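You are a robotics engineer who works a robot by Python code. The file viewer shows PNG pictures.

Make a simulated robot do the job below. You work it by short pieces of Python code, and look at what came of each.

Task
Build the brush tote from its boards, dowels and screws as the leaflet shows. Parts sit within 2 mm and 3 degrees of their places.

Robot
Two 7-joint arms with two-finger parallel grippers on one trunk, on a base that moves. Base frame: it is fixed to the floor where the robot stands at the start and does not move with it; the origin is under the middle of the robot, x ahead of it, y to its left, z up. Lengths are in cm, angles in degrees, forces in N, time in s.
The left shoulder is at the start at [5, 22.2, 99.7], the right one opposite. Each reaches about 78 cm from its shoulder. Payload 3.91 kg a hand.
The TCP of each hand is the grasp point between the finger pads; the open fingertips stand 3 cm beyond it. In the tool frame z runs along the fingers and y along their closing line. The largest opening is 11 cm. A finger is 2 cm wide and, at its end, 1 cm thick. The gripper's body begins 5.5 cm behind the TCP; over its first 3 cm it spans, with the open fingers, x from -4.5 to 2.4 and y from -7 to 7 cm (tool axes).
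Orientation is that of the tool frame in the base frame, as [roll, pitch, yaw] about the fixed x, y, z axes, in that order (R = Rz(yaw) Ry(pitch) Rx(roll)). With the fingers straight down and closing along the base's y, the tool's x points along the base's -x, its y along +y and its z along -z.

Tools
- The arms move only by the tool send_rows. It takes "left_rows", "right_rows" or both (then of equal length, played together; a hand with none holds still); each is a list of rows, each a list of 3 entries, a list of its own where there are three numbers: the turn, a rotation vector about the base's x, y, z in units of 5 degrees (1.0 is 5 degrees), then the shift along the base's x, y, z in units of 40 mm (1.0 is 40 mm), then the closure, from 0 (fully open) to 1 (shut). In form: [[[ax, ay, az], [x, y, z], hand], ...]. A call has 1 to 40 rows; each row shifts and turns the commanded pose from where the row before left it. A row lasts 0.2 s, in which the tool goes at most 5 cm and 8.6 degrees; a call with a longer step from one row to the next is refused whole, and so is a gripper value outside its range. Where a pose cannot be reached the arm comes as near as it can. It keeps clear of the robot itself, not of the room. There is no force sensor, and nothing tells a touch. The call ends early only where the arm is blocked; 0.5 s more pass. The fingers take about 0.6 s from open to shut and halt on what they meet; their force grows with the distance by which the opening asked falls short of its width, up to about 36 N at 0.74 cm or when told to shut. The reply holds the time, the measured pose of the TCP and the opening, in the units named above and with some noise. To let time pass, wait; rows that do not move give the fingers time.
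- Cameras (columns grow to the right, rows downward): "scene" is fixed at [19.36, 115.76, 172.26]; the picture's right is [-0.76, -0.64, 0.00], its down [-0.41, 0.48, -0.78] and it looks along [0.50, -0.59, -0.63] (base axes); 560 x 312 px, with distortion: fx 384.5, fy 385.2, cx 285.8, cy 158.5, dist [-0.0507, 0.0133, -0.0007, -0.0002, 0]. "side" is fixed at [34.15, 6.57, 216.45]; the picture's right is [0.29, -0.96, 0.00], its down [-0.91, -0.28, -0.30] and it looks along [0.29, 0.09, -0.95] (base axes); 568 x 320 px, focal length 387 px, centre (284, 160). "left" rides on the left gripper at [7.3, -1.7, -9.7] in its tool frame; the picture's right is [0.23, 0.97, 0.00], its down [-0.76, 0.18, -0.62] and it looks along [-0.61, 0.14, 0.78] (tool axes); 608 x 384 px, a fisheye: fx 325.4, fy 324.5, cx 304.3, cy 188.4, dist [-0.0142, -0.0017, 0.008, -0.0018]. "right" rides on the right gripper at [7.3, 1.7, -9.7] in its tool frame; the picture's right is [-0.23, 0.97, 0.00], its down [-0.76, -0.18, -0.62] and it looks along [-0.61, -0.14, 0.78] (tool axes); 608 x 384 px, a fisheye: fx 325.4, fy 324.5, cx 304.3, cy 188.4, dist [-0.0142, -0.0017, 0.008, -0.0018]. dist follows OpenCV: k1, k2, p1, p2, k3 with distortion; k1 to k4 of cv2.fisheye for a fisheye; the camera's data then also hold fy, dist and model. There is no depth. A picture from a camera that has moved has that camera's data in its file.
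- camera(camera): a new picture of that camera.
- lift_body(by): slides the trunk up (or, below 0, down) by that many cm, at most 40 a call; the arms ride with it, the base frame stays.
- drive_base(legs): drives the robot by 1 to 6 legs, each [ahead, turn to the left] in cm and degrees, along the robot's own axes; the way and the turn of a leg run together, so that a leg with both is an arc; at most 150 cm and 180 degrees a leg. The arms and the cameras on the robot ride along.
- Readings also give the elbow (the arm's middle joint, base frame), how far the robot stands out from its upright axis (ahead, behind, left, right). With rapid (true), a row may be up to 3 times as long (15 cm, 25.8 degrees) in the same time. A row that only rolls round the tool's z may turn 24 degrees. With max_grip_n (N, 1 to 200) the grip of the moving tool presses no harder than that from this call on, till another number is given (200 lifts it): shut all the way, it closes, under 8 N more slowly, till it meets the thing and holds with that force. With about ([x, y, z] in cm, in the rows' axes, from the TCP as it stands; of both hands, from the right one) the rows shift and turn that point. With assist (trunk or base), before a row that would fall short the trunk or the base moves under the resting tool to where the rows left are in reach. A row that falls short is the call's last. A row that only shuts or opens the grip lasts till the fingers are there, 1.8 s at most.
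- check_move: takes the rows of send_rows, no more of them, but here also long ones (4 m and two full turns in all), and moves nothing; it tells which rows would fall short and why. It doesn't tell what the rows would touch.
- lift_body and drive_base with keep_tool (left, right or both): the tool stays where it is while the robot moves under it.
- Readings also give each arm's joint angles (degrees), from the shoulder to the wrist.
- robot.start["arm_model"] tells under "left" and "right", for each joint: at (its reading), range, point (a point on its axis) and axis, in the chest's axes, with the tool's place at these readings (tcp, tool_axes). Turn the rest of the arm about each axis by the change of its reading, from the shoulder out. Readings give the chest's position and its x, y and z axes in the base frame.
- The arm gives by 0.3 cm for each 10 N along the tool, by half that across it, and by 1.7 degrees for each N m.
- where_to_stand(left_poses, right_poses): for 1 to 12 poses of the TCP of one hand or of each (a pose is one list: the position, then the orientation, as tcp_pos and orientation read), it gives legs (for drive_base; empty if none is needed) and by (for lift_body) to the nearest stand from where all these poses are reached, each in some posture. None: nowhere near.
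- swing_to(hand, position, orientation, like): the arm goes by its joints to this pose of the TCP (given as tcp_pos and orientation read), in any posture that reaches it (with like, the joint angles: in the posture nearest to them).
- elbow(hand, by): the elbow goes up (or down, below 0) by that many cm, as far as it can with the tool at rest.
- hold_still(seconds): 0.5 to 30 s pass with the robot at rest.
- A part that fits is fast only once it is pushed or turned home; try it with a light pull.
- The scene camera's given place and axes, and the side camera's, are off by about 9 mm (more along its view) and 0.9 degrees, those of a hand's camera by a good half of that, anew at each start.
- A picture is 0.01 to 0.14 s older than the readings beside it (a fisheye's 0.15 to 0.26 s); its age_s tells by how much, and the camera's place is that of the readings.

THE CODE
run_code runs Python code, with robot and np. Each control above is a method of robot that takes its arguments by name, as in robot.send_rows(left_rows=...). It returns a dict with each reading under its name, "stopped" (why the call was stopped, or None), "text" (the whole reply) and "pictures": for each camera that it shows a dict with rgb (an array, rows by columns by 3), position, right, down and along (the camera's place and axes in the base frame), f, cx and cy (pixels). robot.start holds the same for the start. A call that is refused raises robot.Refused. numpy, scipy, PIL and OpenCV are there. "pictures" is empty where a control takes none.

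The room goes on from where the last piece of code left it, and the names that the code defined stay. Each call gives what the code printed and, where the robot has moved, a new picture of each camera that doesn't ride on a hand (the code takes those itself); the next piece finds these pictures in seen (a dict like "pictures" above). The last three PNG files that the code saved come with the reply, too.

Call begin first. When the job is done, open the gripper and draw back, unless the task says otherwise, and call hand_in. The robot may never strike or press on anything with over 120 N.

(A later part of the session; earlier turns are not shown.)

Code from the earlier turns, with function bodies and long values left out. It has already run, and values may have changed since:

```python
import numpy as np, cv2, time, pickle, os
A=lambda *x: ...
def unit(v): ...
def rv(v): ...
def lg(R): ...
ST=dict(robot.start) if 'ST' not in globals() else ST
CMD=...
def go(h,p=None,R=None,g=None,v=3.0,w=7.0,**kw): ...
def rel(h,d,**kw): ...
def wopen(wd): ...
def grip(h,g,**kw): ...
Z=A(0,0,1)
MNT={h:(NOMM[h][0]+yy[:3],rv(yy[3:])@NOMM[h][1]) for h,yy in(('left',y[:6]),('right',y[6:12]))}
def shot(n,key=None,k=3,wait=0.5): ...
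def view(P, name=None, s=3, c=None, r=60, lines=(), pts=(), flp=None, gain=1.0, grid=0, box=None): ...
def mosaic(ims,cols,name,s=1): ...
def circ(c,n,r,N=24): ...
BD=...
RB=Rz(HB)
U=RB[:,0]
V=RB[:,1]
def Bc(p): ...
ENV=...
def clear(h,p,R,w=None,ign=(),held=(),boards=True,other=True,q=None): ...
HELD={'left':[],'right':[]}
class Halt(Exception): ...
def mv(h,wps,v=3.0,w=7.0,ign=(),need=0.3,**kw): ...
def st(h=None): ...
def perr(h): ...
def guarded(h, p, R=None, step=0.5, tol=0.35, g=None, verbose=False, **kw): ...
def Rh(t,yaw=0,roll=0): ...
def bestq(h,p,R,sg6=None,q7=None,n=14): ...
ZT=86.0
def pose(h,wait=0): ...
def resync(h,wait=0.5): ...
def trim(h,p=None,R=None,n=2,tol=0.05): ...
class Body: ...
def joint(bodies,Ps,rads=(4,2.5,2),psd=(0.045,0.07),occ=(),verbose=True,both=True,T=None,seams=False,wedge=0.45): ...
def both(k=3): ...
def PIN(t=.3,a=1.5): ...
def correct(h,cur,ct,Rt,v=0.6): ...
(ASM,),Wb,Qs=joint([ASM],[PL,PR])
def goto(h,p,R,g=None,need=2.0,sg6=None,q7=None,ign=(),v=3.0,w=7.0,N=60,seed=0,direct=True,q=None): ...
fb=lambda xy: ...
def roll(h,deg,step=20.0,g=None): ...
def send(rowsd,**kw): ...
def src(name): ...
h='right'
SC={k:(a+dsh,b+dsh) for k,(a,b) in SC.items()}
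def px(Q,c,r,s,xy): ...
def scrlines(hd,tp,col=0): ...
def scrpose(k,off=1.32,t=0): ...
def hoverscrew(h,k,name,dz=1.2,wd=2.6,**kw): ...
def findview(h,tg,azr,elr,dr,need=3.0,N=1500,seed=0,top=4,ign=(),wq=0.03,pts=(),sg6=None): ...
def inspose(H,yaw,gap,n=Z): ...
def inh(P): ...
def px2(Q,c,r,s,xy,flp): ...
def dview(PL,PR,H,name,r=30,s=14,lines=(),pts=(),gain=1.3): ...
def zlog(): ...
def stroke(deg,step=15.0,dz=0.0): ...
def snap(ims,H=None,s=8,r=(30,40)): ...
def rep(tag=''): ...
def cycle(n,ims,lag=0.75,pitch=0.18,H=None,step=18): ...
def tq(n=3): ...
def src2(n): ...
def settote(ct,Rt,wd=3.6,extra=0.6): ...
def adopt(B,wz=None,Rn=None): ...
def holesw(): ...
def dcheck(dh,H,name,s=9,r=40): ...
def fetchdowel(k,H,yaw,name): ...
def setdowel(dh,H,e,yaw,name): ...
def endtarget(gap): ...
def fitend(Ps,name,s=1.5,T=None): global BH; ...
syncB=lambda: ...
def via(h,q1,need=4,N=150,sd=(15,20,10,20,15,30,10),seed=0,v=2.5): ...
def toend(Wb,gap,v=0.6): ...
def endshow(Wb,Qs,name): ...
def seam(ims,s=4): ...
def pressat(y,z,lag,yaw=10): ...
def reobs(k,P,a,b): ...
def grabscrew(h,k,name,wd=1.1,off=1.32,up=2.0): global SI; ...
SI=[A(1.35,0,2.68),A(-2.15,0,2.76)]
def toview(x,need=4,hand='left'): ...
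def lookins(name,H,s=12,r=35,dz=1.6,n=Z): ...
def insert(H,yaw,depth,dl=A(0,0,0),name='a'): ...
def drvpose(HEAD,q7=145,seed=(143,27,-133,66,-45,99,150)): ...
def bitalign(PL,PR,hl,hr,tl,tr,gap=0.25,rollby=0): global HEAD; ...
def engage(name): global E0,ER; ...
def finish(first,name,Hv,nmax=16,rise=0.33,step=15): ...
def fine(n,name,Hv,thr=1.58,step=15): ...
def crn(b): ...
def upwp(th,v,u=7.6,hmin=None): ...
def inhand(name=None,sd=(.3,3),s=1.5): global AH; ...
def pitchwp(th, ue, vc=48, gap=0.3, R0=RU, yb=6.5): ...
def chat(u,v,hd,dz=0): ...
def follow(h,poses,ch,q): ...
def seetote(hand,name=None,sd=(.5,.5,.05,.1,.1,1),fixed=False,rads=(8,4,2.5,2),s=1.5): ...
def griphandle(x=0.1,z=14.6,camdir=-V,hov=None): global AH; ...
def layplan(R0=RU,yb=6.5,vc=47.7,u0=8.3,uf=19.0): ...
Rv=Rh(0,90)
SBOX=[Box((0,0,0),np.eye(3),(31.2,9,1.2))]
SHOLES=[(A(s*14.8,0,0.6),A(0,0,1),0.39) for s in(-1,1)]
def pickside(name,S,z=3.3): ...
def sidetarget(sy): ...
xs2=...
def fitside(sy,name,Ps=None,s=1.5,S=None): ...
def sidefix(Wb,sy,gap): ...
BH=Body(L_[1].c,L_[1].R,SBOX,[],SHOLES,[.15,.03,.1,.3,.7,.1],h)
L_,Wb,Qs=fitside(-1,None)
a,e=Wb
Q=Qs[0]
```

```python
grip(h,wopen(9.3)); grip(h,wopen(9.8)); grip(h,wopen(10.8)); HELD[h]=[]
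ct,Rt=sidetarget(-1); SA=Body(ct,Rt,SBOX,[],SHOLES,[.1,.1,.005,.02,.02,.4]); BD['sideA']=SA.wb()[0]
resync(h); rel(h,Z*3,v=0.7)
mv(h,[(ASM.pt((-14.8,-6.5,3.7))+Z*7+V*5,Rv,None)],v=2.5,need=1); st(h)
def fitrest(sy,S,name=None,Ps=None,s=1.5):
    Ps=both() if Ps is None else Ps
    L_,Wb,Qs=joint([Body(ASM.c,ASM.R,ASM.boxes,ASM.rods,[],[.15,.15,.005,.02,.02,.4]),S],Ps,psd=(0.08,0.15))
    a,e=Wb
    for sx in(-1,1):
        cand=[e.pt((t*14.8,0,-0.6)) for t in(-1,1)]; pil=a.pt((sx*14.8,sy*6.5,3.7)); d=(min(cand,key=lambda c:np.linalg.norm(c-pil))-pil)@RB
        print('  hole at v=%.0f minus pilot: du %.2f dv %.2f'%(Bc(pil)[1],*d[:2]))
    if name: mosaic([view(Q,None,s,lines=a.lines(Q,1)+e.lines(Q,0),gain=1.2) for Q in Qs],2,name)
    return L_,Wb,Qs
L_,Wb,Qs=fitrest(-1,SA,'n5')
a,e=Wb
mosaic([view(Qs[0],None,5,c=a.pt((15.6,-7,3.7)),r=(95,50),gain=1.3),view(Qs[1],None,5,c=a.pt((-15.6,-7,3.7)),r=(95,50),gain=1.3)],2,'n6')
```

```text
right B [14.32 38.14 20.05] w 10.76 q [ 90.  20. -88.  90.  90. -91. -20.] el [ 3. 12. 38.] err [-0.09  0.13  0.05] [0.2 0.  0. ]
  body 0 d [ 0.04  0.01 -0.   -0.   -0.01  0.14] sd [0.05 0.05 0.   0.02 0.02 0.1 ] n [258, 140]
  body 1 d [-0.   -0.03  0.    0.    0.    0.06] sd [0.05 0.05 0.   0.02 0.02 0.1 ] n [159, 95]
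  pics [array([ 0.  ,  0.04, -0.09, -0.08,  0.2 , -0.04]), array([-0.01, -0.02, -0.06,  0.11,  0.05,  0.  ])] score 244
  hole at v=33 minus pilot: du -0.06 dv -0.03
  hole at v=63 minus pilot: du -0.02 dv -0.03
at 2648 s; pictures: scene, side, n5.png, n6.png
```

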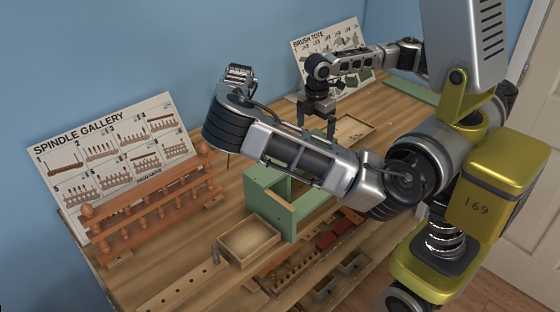

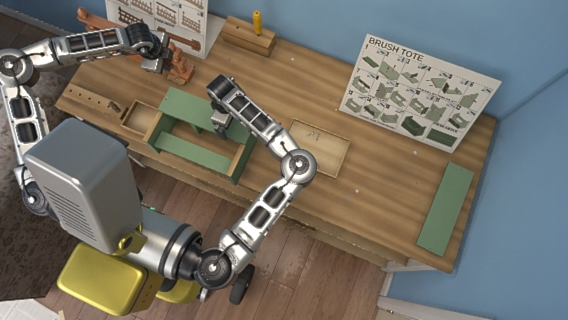

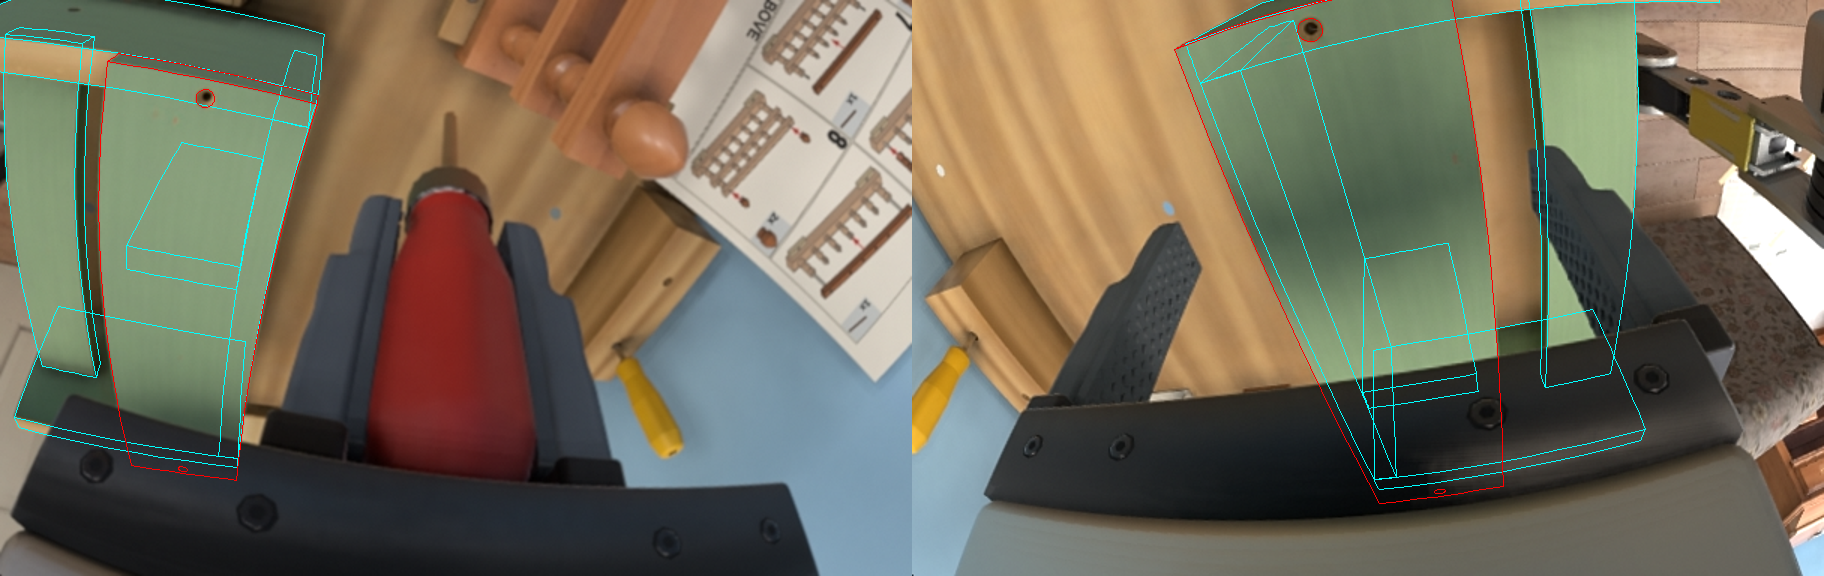

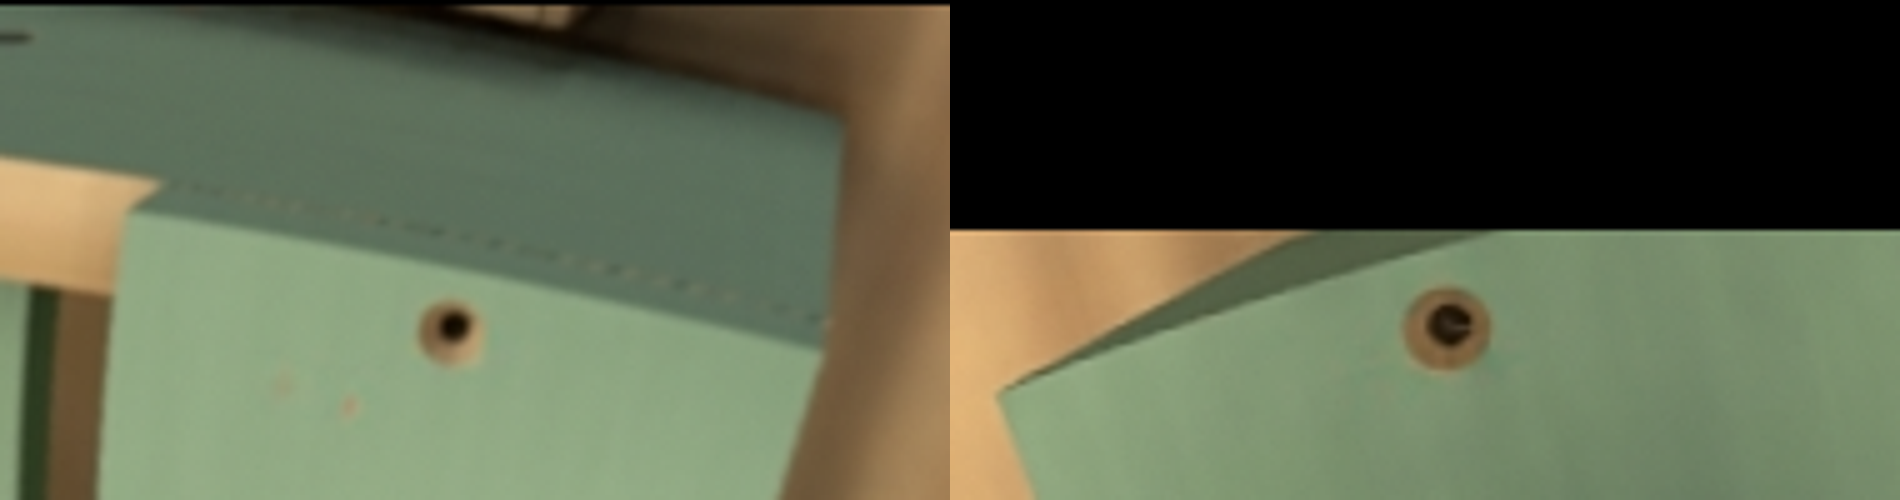

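```python
SA=Body(e.c-(a.c-ASM.c),e.R,SBOX,[],SHOLES,SA.sd); BD['sideA']=SA.wb()[0]
def downhole(Hs,name,d=16.5,t=-16,yaw=90):
    R=Rh(t,yaw); p=Hs+Z*d-R@MNT[h][0]
    mv(h,[(p,R,None)],v=2,need=1); trim(h,p,R); P=shot(h,k=5)
    print('cam offset',((P['position']-Hs)@RB).round(2))
    return P
HsA=SA.pt((-14.8,0,0.6)); HsB=SA.pt((14.8,0,0.6)); print(Bc(HsA),Bc(HsB))
P=downhole(HsA,None); view(P,'n7',16,c=HsA,r=(30,20),gain=2.0)
for n in ['hoverscrew','reobs','grabscrew','inspose','lookins','insert','scrlines']: print(src2(n))
```

```text
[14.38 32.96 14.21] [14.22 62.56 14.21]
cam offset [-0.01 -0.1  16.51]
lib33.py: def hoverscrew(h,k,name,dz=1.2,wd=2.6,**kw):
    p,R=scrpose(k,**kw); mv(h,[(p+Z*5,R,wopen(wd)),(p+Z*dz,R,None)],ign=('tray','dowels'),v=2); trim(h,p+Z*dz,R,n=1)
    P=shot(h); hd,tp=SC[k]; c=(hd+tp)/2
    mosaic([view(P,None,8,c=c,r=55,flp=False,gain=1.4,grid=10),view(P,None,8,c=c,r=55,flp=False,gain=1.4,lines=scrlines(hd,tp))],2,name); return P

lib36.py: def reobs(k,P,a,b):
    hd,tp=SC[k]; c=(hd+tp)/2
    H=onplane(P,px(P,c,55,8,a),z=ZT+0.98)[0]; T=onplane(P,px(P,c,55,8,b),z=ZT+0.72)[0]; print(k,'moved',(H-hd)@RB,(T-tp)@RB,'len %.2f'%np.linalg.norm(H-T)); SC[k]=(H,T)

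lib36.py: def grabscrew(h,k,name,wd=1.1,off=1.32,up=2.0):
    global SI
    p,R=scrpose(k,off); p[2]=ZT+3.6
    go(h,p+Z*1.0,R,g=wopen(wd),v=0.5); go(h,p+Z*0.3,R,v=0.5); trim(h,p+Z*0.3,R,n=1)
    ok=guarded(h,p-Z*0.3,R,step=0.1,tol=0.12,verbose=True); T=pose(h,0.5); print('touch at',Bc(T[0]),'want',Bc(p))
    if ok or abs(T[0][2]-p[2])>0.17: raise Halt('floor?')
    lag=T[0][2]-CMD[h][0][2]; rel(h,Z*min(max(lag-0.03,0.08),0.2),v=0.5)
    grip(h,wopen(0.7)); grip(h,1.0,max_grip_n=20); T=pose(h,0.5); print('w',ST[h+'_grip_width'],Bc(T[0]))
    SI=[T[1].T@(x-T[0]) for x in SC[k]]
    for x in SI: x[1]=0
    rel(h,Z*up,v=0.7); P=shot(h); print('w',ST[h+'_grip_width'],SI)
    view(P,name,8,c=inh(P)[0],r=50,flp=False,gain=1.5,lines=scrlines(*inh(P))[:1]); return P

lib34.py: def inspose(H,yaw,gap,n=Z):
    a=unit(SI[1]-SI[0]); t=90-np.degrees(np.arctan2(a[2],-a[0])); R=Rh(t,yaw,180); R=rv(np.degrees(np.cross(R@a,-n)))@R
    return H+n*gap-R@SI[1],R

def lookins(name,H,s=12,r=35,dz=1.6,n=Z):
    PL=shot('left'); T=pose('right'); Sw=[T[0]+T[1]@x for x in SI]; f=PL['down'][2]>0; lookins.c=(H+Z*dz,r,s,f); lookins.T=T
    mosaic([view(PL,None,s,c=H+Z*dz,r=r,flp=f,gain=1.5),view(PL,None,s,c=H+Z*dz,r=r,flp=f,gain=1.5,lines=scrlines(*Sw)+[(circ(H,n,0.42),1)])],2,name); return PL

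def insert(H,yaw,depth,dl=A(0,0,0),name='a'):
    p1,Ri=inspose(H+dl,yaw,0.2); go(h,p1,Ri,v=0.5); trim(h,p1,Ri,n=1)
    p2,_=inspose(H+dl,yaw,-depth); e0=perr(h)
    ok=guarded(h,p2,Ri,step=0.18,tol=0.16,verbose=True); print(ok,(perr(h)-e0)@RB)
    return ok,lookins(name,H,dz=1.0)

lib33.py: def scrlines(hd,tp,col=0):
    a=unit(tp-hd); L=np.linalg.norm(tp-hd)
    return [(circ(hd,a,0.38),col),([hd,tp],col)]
at 2651 s; pictures: scene, side, n7.png
```

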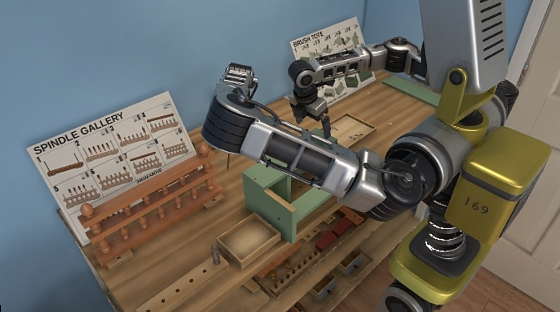

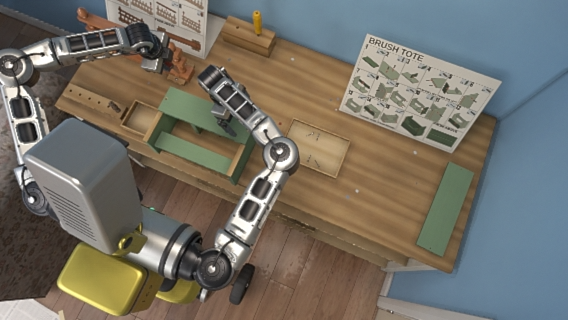

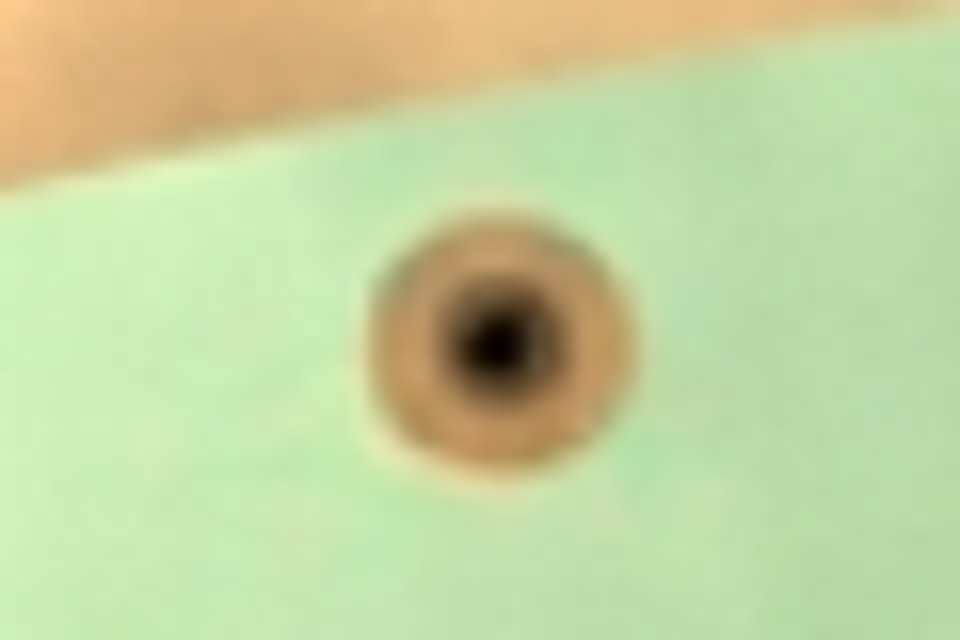

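```python
print(src2('scrpose')); print(src2('handmodel'))
for k in SC: print(k,Bc(SC[k][0]).round(2),Bc(SC[k][1]).round(2),np.linalg.norm(SC[k][0]-SC[k][1]).round(2))
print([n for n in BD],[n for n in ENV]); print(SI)
for n in ['drvpose','dview','bitalign','engage','stroke','cycle','fine','tq']: print(src2(n))
```

```text
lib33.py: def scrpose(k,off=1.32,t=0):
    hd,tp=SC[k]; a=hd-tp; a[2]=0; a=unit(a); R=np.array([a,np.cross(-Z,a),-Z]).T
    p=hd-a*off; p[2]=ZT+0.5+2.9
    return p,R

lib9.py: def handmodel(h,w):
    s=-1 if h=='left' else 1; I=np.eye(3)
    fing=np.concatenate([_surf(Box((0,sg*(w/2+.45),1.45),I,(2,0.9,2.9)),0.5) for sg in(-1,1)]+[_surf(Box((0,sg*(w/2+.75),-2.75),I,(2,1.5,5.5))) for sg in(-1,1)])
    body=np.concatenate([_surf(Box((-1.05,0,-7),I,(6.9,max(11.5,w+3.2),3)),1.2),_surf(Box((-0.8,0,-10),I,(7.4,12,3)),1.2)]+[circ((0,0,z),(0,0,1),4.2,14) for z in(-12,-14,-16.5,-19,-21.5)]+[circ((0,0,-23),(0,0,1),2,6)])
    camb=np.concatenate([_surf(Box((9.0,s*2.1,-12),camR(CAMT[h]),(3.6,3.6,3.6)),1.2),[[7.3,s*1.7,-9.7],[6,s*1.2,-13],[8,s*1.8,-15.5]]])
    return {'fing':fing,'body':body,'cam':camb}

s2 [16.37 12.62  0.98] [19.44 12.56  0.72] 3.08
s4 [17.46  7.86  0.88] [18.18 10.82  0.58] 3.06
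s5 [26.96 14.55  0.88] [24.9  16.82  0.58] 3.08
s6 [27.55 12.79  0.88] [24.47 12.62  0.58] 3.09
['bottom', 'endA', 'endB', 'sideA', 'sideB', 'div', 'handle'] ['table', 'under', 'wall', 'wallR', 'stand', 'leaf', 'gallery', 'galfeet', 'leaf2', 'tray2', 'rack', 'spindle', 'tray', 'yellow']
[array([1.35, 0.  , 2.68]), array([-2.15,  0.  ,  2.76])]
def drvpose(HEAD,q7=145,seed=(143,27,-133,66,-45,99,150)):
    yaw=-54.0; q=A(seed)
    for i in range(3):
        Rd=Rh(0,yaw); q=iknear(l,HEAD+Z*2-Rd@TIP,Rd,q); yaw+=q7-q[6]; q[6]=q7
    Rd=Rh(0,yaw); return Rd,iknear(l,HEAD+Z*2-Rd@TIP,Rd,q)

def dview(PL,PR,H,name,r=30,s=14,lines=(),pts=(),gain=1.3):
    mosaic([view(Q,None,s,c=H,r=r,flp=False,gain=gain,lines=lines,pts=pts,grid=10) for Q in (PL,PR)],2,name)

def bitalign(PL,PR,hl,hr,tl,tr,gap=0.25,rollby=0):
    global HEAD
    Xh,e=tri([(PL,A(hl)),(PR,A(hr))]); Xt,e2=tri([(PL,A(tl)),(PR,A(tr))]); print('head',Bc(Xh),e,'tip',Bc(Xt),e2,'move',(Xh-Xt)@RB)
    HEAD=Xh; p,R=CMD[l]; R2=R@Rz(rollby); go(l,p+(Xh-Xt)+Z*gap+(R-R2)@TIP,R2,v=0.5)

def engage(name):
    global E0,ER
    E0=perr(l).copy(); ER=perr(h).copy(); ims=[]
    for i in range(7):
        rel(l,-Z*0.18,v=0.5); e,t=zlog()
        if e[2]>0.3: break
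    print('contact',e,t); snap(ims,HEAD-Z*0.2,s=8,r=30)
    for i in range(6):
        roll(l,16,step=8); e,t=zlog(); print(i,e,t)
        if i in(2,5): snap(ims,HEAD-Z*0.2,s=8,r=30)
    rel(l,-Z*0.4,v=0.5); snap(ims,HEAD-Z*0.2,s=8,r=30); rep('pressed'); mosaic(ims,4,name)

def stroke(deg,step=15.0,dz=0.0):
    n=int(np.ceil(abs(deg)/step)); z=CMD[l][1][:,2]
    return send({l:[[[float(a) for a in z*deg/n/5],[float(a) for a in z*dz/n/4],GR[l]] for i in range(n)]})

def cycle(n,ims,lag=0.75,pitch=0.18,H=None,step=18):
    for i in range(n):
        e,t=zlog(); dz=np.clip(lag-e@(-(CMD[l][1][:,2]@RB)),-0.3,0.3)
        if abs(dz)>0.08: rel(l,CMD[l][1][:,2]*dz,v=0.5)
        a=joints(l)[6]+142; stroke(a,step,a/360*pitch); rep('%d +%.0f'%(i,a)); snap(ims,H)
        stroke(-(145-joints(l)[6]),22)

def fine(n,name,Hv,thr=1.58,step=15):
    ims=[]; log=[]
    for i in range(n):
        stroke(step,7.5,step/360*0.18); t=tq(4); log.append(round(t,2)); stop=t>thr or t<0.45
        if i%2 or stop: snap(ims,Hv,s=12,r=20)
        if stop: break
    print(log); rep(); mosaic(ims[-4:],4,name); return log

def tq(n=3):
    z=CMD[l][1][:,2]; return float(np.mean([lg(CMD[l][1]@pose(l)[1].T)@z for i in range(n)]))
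at 2651 s; pictures: none, as the robot has not moved
```

```python
p,R=scrpose('s2'); print(Bc(p),(RB.T@R).round(2))
goto(h,p+Z*9,R,wopen(2.6),need=3); st(h)
P=hoverscrew(h,'s2','n8'); st(h)
```

```text
[17.69 12.59  3.4 ] [[-1.    0.02  0.  ]
 [ 0.02  1.    0.  ]
 [ 0.    0.   -1.  ]]
right B [17.76 12.7  12.47] w 2.61 q [ 81.  52. -89.  88.  85. -83.  37.] el [-6. -3. 35.] err [0.07 0.1  0.07] [0.1 0.2 0.2]
  near: fing/table 1.7@1
right B [17.83 12.69  4.65] w 2.61 q [ 74.  49. -93.  82.  81. -73.  36.] el [-6. -1. 32.] err [0.14 0.1  0.05] [-0.2 -0.2  0.2]
at 2658 s; pictures: scene, side, n8.png
```

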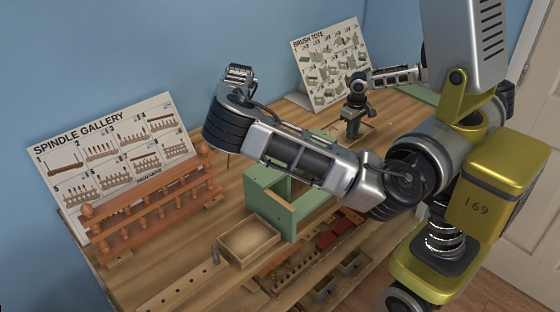

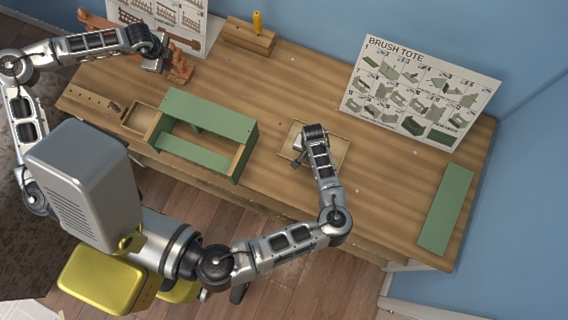

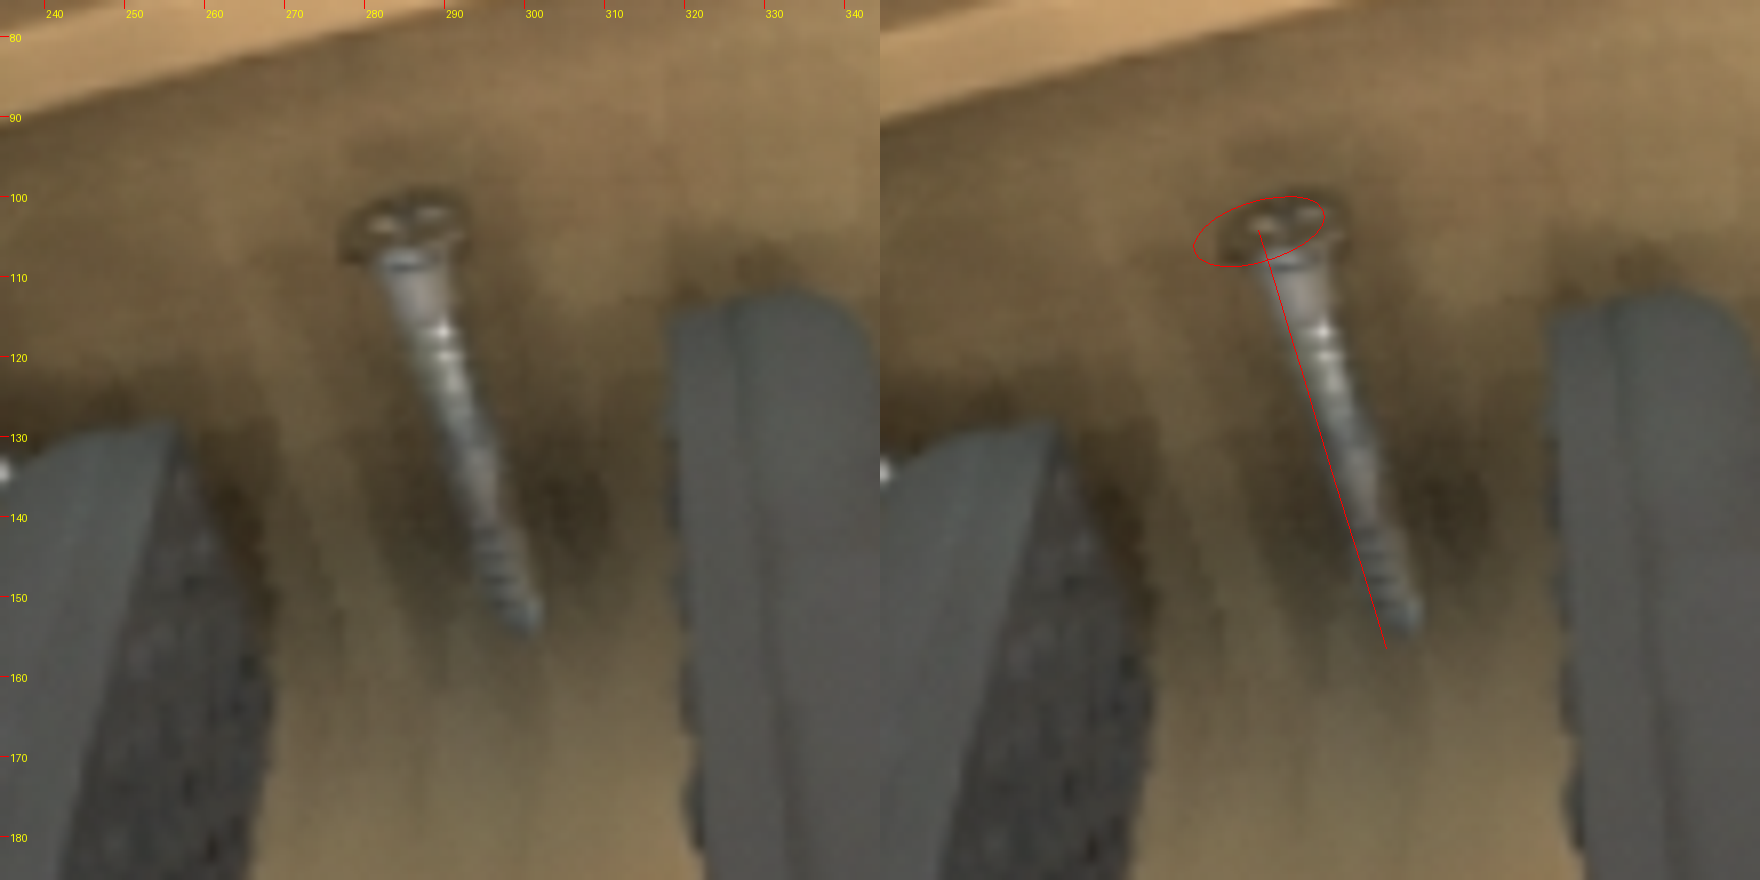

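```python
reobs('s2',P,(404,227),(528,642))
def scrposeT(k,a=30,sc=0.55,floor=0.6):
    hd,tp=SC[k]; s=tp-hd; s[2]=0; s=unit(s); t=np.radians(a); z=s*np.sin(t)-Z*np.cos(t); x=-s*np.cos(t)-Z*np.sin(t); R=np.array([x,np.cross(z,x),z]).T
    c=hd+s*sc; c[2]=ZT+floor
    return c-R@A(1,0,3),R
p,R=scrposeT('s2')
rel(h,Z*1.5,v=1)
mv(h,[(p+Z*2.5,R,None),(p+Z*1.1,R,wopen(1.6))],ign=('tray',),v=1.0,w=5,need=0.5); trim(h,p+Z*1.1,R,n=2); st(h)
P=shot(h); hd,tp=SC['s2']; c=(hd+tp)/2
mosaic([view(P,None,8,c=c,r=55,flp=False,gain=1.4,grid=10),view(P,None,8,c=c,r=55,flp=False,gain=1.4,lines=scrlines(hd,tp))],2,'n9')
```

```text
s2 moved [0.01 0.14 0.  ] [-0.01  0.14  0.  ] len 3.06
  near: fing/table 1.8@1
right B [16.48 12.75  4.96] w 1.57 q [ 67.  63. -95. 108.  42. -53.  64.] el [-12.  -6.  32.] err [ 0.18 -0.01  0.16] [-0.3  0.  -0.1]
at 2663 s; pictures: scene, side, n9.png
```

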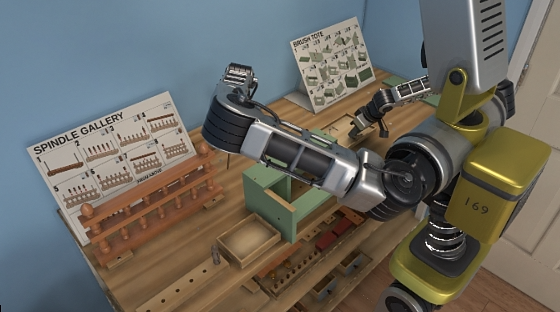

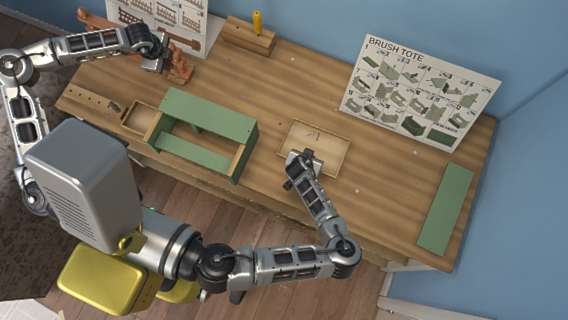

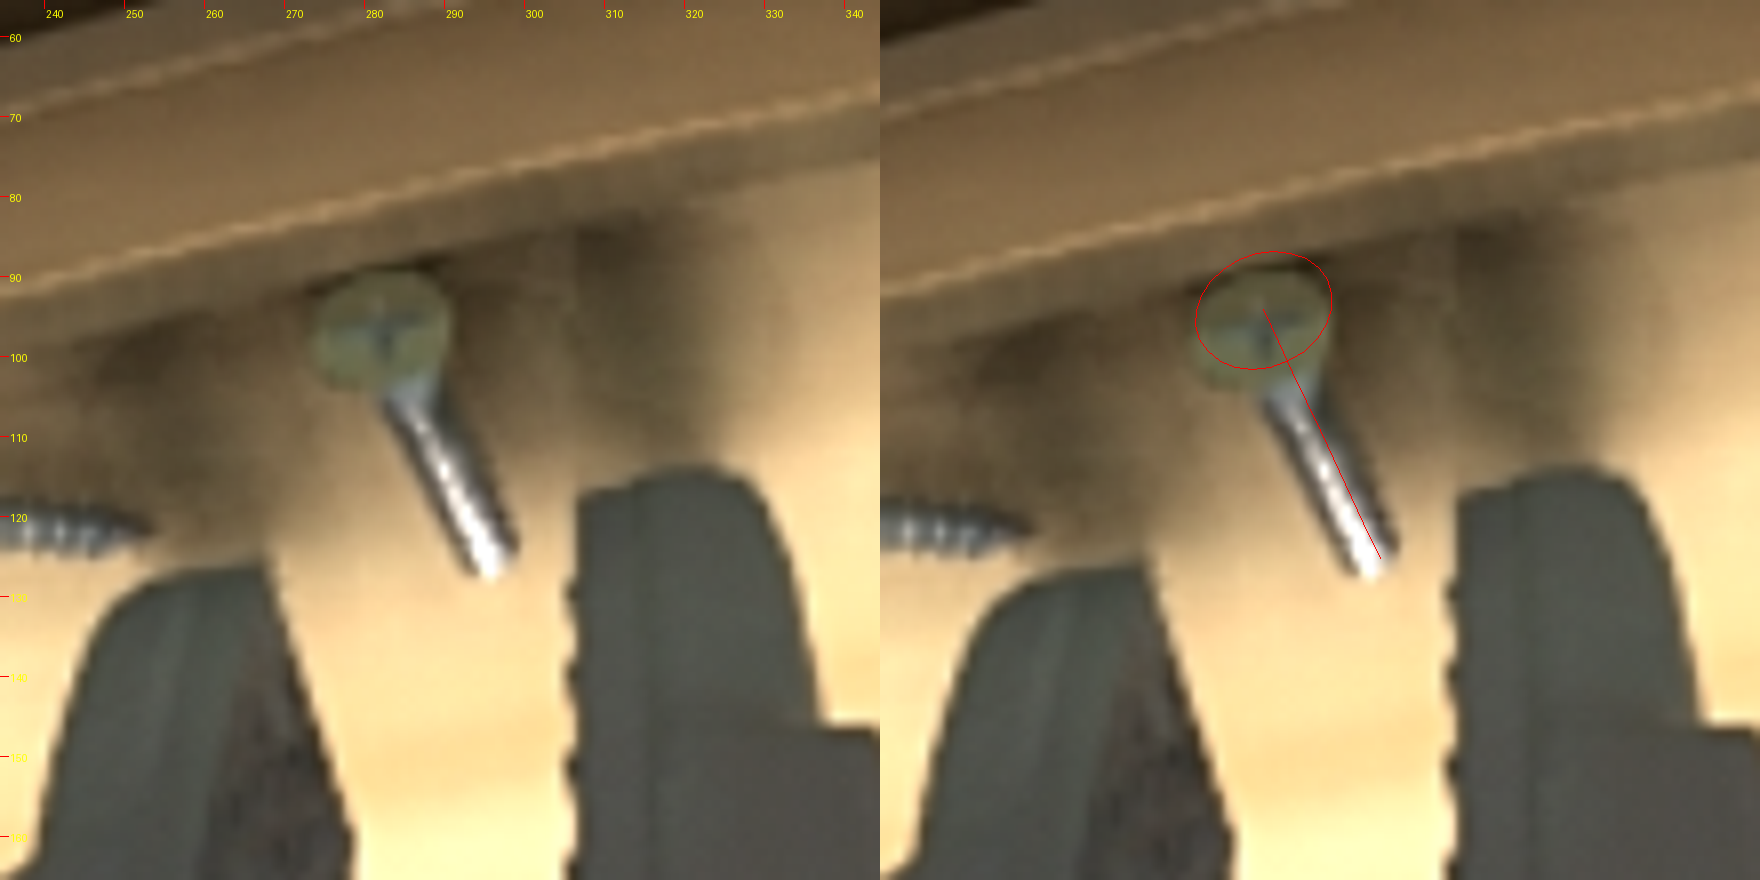

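```python
p,R=scrposeT('s2',sc=0.58)
go(h,p+Z*0.8,R,g=wopen(1.15),v=0.5); go(h,p+Z*0.3,R,v=0.5); trim(h,p+Z*0.3,R,n=1); print(perr(h)@RB)
ok=guarded(h,p-Z*0.4,R,step=0.1,tol=0.12,verbose=True); T=pose(h,0.5); print(ok,'touch at',Bc(T[0]),'want',Bc(p),'cmd',Bc(CMD[h][0]))
P=shot(h); hd,tp=SC['s2']; c=(hd+tp)/2
fl=[([P['tool'][0]+P['tool'][1]@A(x,s*0.575,z) for x,z in((1,0),(1,3),(-1,3))],1) for s in(-1,1)]
mosaic([view(P,None,10,c=c,r=40,flp=False,gain=1.4,grid=10),view(P,None,10,c=c,r=40,flp=False,gain=1.4,lines=scrlines(hd,tp)+fl)],2,'o1')
```

```text
[ 0.   -0.05  0.08]
  contact: step 5/7 lag [0.01, -0.05, 0.0, 0.04, 0.13]
False touch at [16.26 12.77  3.66] want [16.33 12.76  3.7 ] cmd [16.33 12.76  3.5 ]
at 2669 s; pictures: scene, side, o1.png
```

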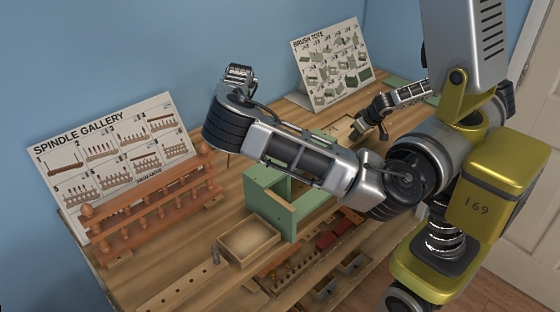

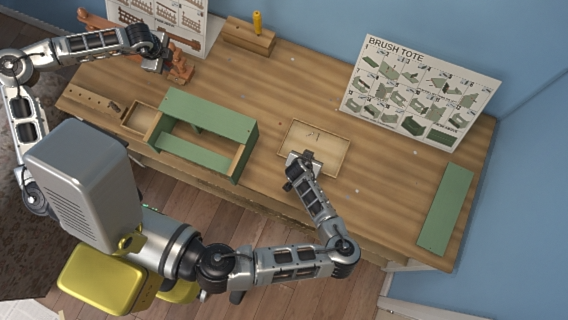

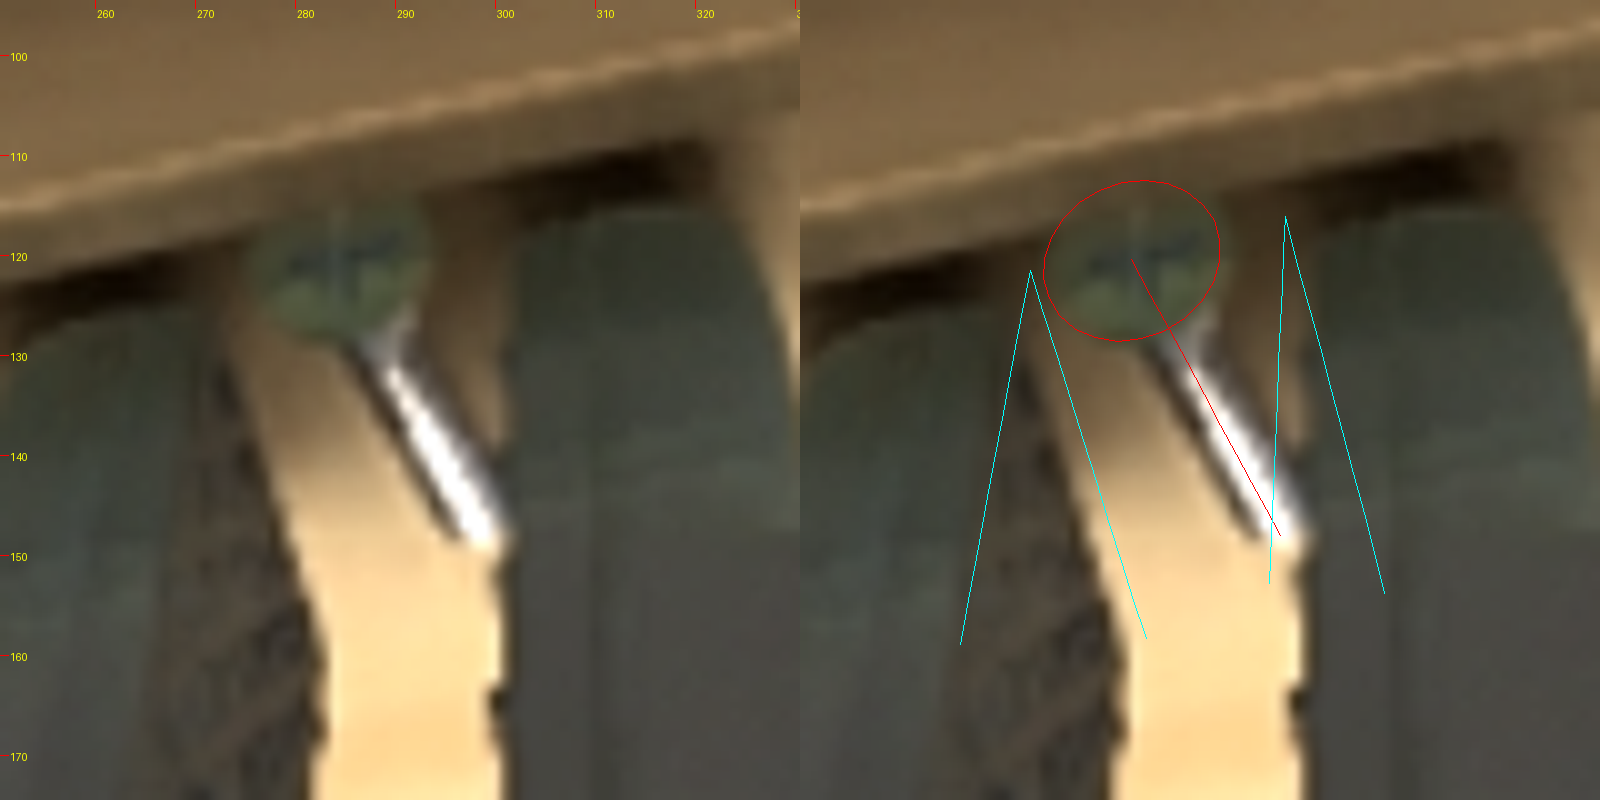

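```python
def closescrew(k,name,up=2.0):
    global SI
    T=pose(h,0.5); lag=T[0][2]-CMD[h][0][2]; rel(h,Z*min(max(lag-0.03,0.08),0.2),v=0.5)
    grip(h,wopen(0.7)); grip(h,1.0,max_grip_n=20); T=pose(h,0.5); print('w',ST[h+'_grip_width'],Bc(T[0]))
    SI=[T[1].T@(x-T[0]) for x in SC[k]]
    for x in SI: x[1]=0
    rel(h,Z*up,v=0.7); P=shot(h); print('w',ST[h+'_grip_width'],SI)
    c=inh(P)[0]; mosaic([view(P,None,8,c=c,r=50,flp=False,gain=1.5,grid=10),view(P,None,8,c=c,r=50,flp=False,gain=1.5,lines=scrlines(*inh(P)))],2,name); return P
P=closescrew('s2','o2',2.5)
```

```text
w 0.27 [16.26 12.75  3.74]
w 0.27 [array([1.27, 0.  , 2.45]), array([-1.23,  0.  ,  4.2 ])]
at 2674 s; pictures: scene, side, o2.png
```

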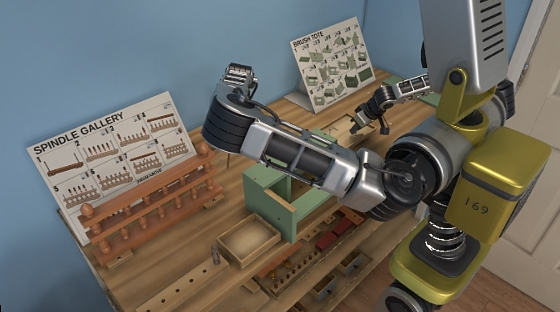

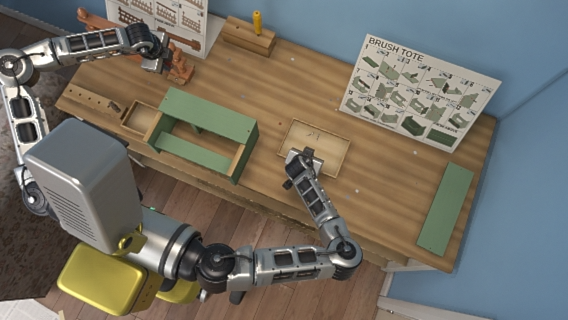

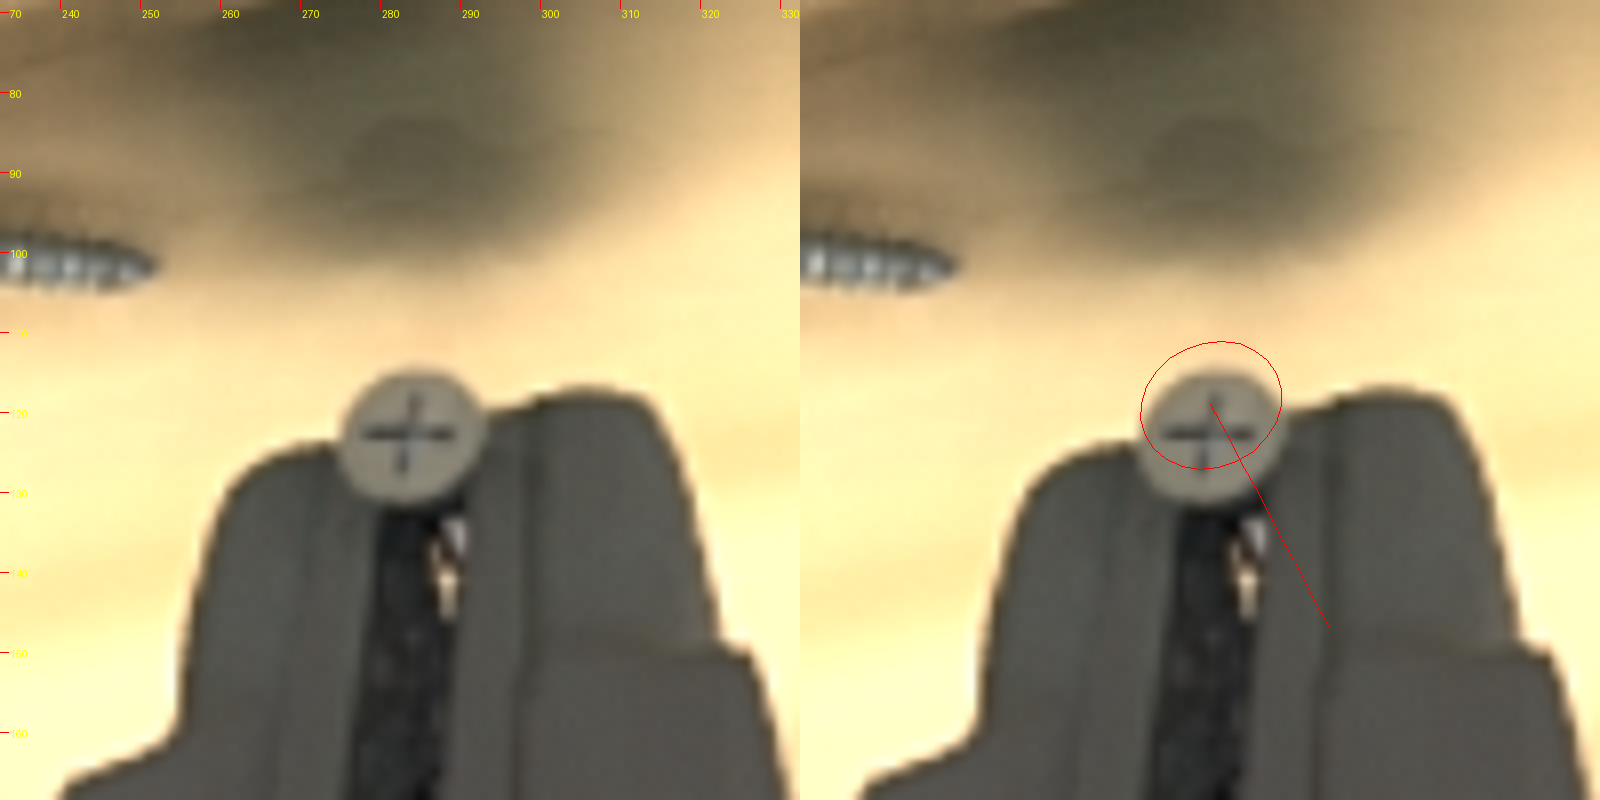

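```python
rel(h,Z*12,v=2)
for yaw in (20,40,55,70):
    p,R=inspose(HsB,yaw,1.5)
    for sg in (1,-1):
        try: q=bestq(h,p,R,sg); print(yaw,sg,q.round(0),'cl %.1f'%min(clear(h,p,R,None,(),(),other=False,q=q).values()))
        except Halt: print(yaw,sg,'none')
st()
```

```text
20 1 [  85.  -13. -101.   91. -151.   80.   95.] cl 2.4
20 -1 [ 77. -12. -95.  91.  22. -84. -92.] cl 2.4
40 1 [  92.   -3. -107.   98. -149.   57.   88.] cl 2.4
40 -1 [  83.   -1.  -98.   98.   28.  -62. -102.] cl 2.4
55 1 [  82.    5.  -97.   98. -145.   45.   60.] cl 2.4
55 -1 [  77.    6.  -92.   98.   35.  -48. -125.] cl 2.4
70 1 [  78.    9.  -91.   93. -122.   35.   25.] cl 2.4
70 -1 [  85.    8.  -99.   93.   58.  -29. -148.] cl 2.4
left B [21.93 63.19 24.98] w 2.67 q [ 120.   36. -124.   90.  -78.   70.  148.] el [-4. 81. 49.] err [-0.09 -0.03  0.26] [-0.1 -0.1  0.3]
right B [16.25 12.85 18.18] w 0.27 q [ 83.  69. -88. 118.  61. -68.  56.] el [-14.  -7.  36.] err [-0.07  0.09  0.05] [-0.3  0.  -0.1]
at 2675 s; pictures: scene, side
```

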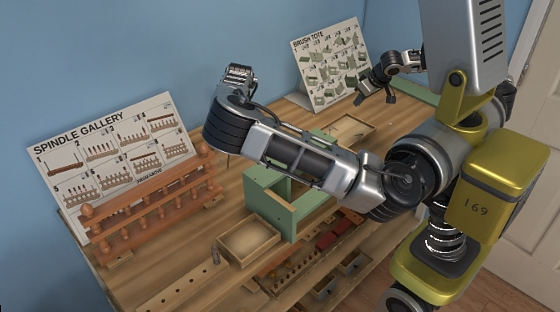

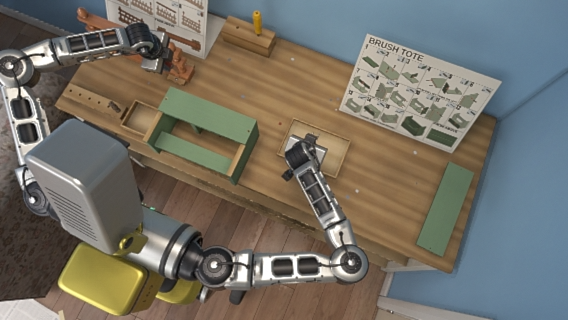

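```python
def viewfor(pose_h,hand,tg,azr,elr,dr,**kw):
    o='left' if hand=='right' else 'right'; keep=CMD[o]; CMD[o]=pose_h
    try: return findview(hand,tg,azr,elr,dr,**kw)
    finally: CMD[o]=keep
YI=45
xs=viewfor(inspose(HsB,YI,0.5),'left',HsB+Z*0.6,(-70,-25),(8,28),(10,22),need=3.0,N=4000,pts=[HsB+Z*0.05,HsB+Z*3.7],sg6=1,top=6)
```

```text
cost 19.3 [17.8 66.1 19.9] z [ 0.48 -0.87  0.1 ] q [ 63.  69. -94.  90.  27.  50. 127.] az,el,d [-46.  25.  11.] cl 3.1
  cost 22.1 [17.1 73.8 17.5] z [ 0.49 -0.55 -0.67] q [ 105.   78. -122.  102.  -54.   33.  160.] az,el,d [-64.  13.  18.] cl 5.2
  cost 22.5 [17.5 70.7 19.5] z [ 0.61 -0.63 -0.48] q [  96.   81. -115.  107.  -39.   20.  117.] az,el,d [-70.   8.  16.] cl 4.1
  cost 22.6 [15.8 68.6 22.1] z [ 0.13 -0.99 -0.01] q [  78.   66. -103.   77.    8.   73.  131.] az,el,d [-63.  21.  16.] cl 3.0
  cost 23.6 [15.3 75.1 15.3] z [ 0.23 -0.57 -0.79] q [ 104.   73. -122.   92.  -49.   52.  154.] az,el,d [-67.  13.  20.] cl 3.8
  cost 24.2 [14.9 69.5 21.5] z [ 0.33 -0.93  0.17] q [  72.   71. -105.   84.   25.   68.  151.] az,el,d [-56.  28.  18.] cl 3.6
at 2675 s; pictures: none, as the robot has not moved
```

```python
VIEW_B=xs[1]; toview(VIEW_B,need=4)
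p,R=inspose(HsB,YI,6.0)
q=bestq(h,p,R,-1); print(q.round(0))
goto(h,p,R,need=4,sg6=-1,q=q,v=2.5); st(h)
p,R=inspose(HsB,YI,1.0); mv(h,[(p,R,None)],v=1.2,need=1); trim(h,p,R); st(h)
PL=lookins('o3',HsB,s=11,r=42,dz=2.0); PR=shot(h)
c=inh(PR)[0]; mosaic([view(PR,None,8,c=c,r=50,gain=1.5,grid=10),view(PR,None,8,c=c,r=50,gain=1.5,lines=scrlines(*inh(PR))+[(circ(HsB,Z,0.39),1)])],2,'o4')
```

```text
left B [17.07 73.91 17.89] w 2.67 q [ 104.   79. -120.  102.  -55.   34.  160.] el [-18.  93.  39.] err [-0.03  0.08  0.42] [ 0.1 -0.1  0.2]
[  78.    1.  -86.  100.   32.  -64. -118.]
right B [12.2  60.59 23.72] w 0.27 q [ 120.  -10. -123.  100.   40.  -36.  -72.] el [-1. 27. 52.] err [-0.09 -0.04  0.1 ] [-0.2  0.3 -0.2]
  near: fing/sideA 1.9@0
right B [12.26 60.55 18.59] w 0.27 q [ 108.   -8. -123.   98.   29.  -41.  -72.] el [ 2. 26. 46.] err [-0.02 -0.09 -0.03] [0.4 0.  0.5]
at 2691 s; pictures: scene, side, o3.png, o4.png
```

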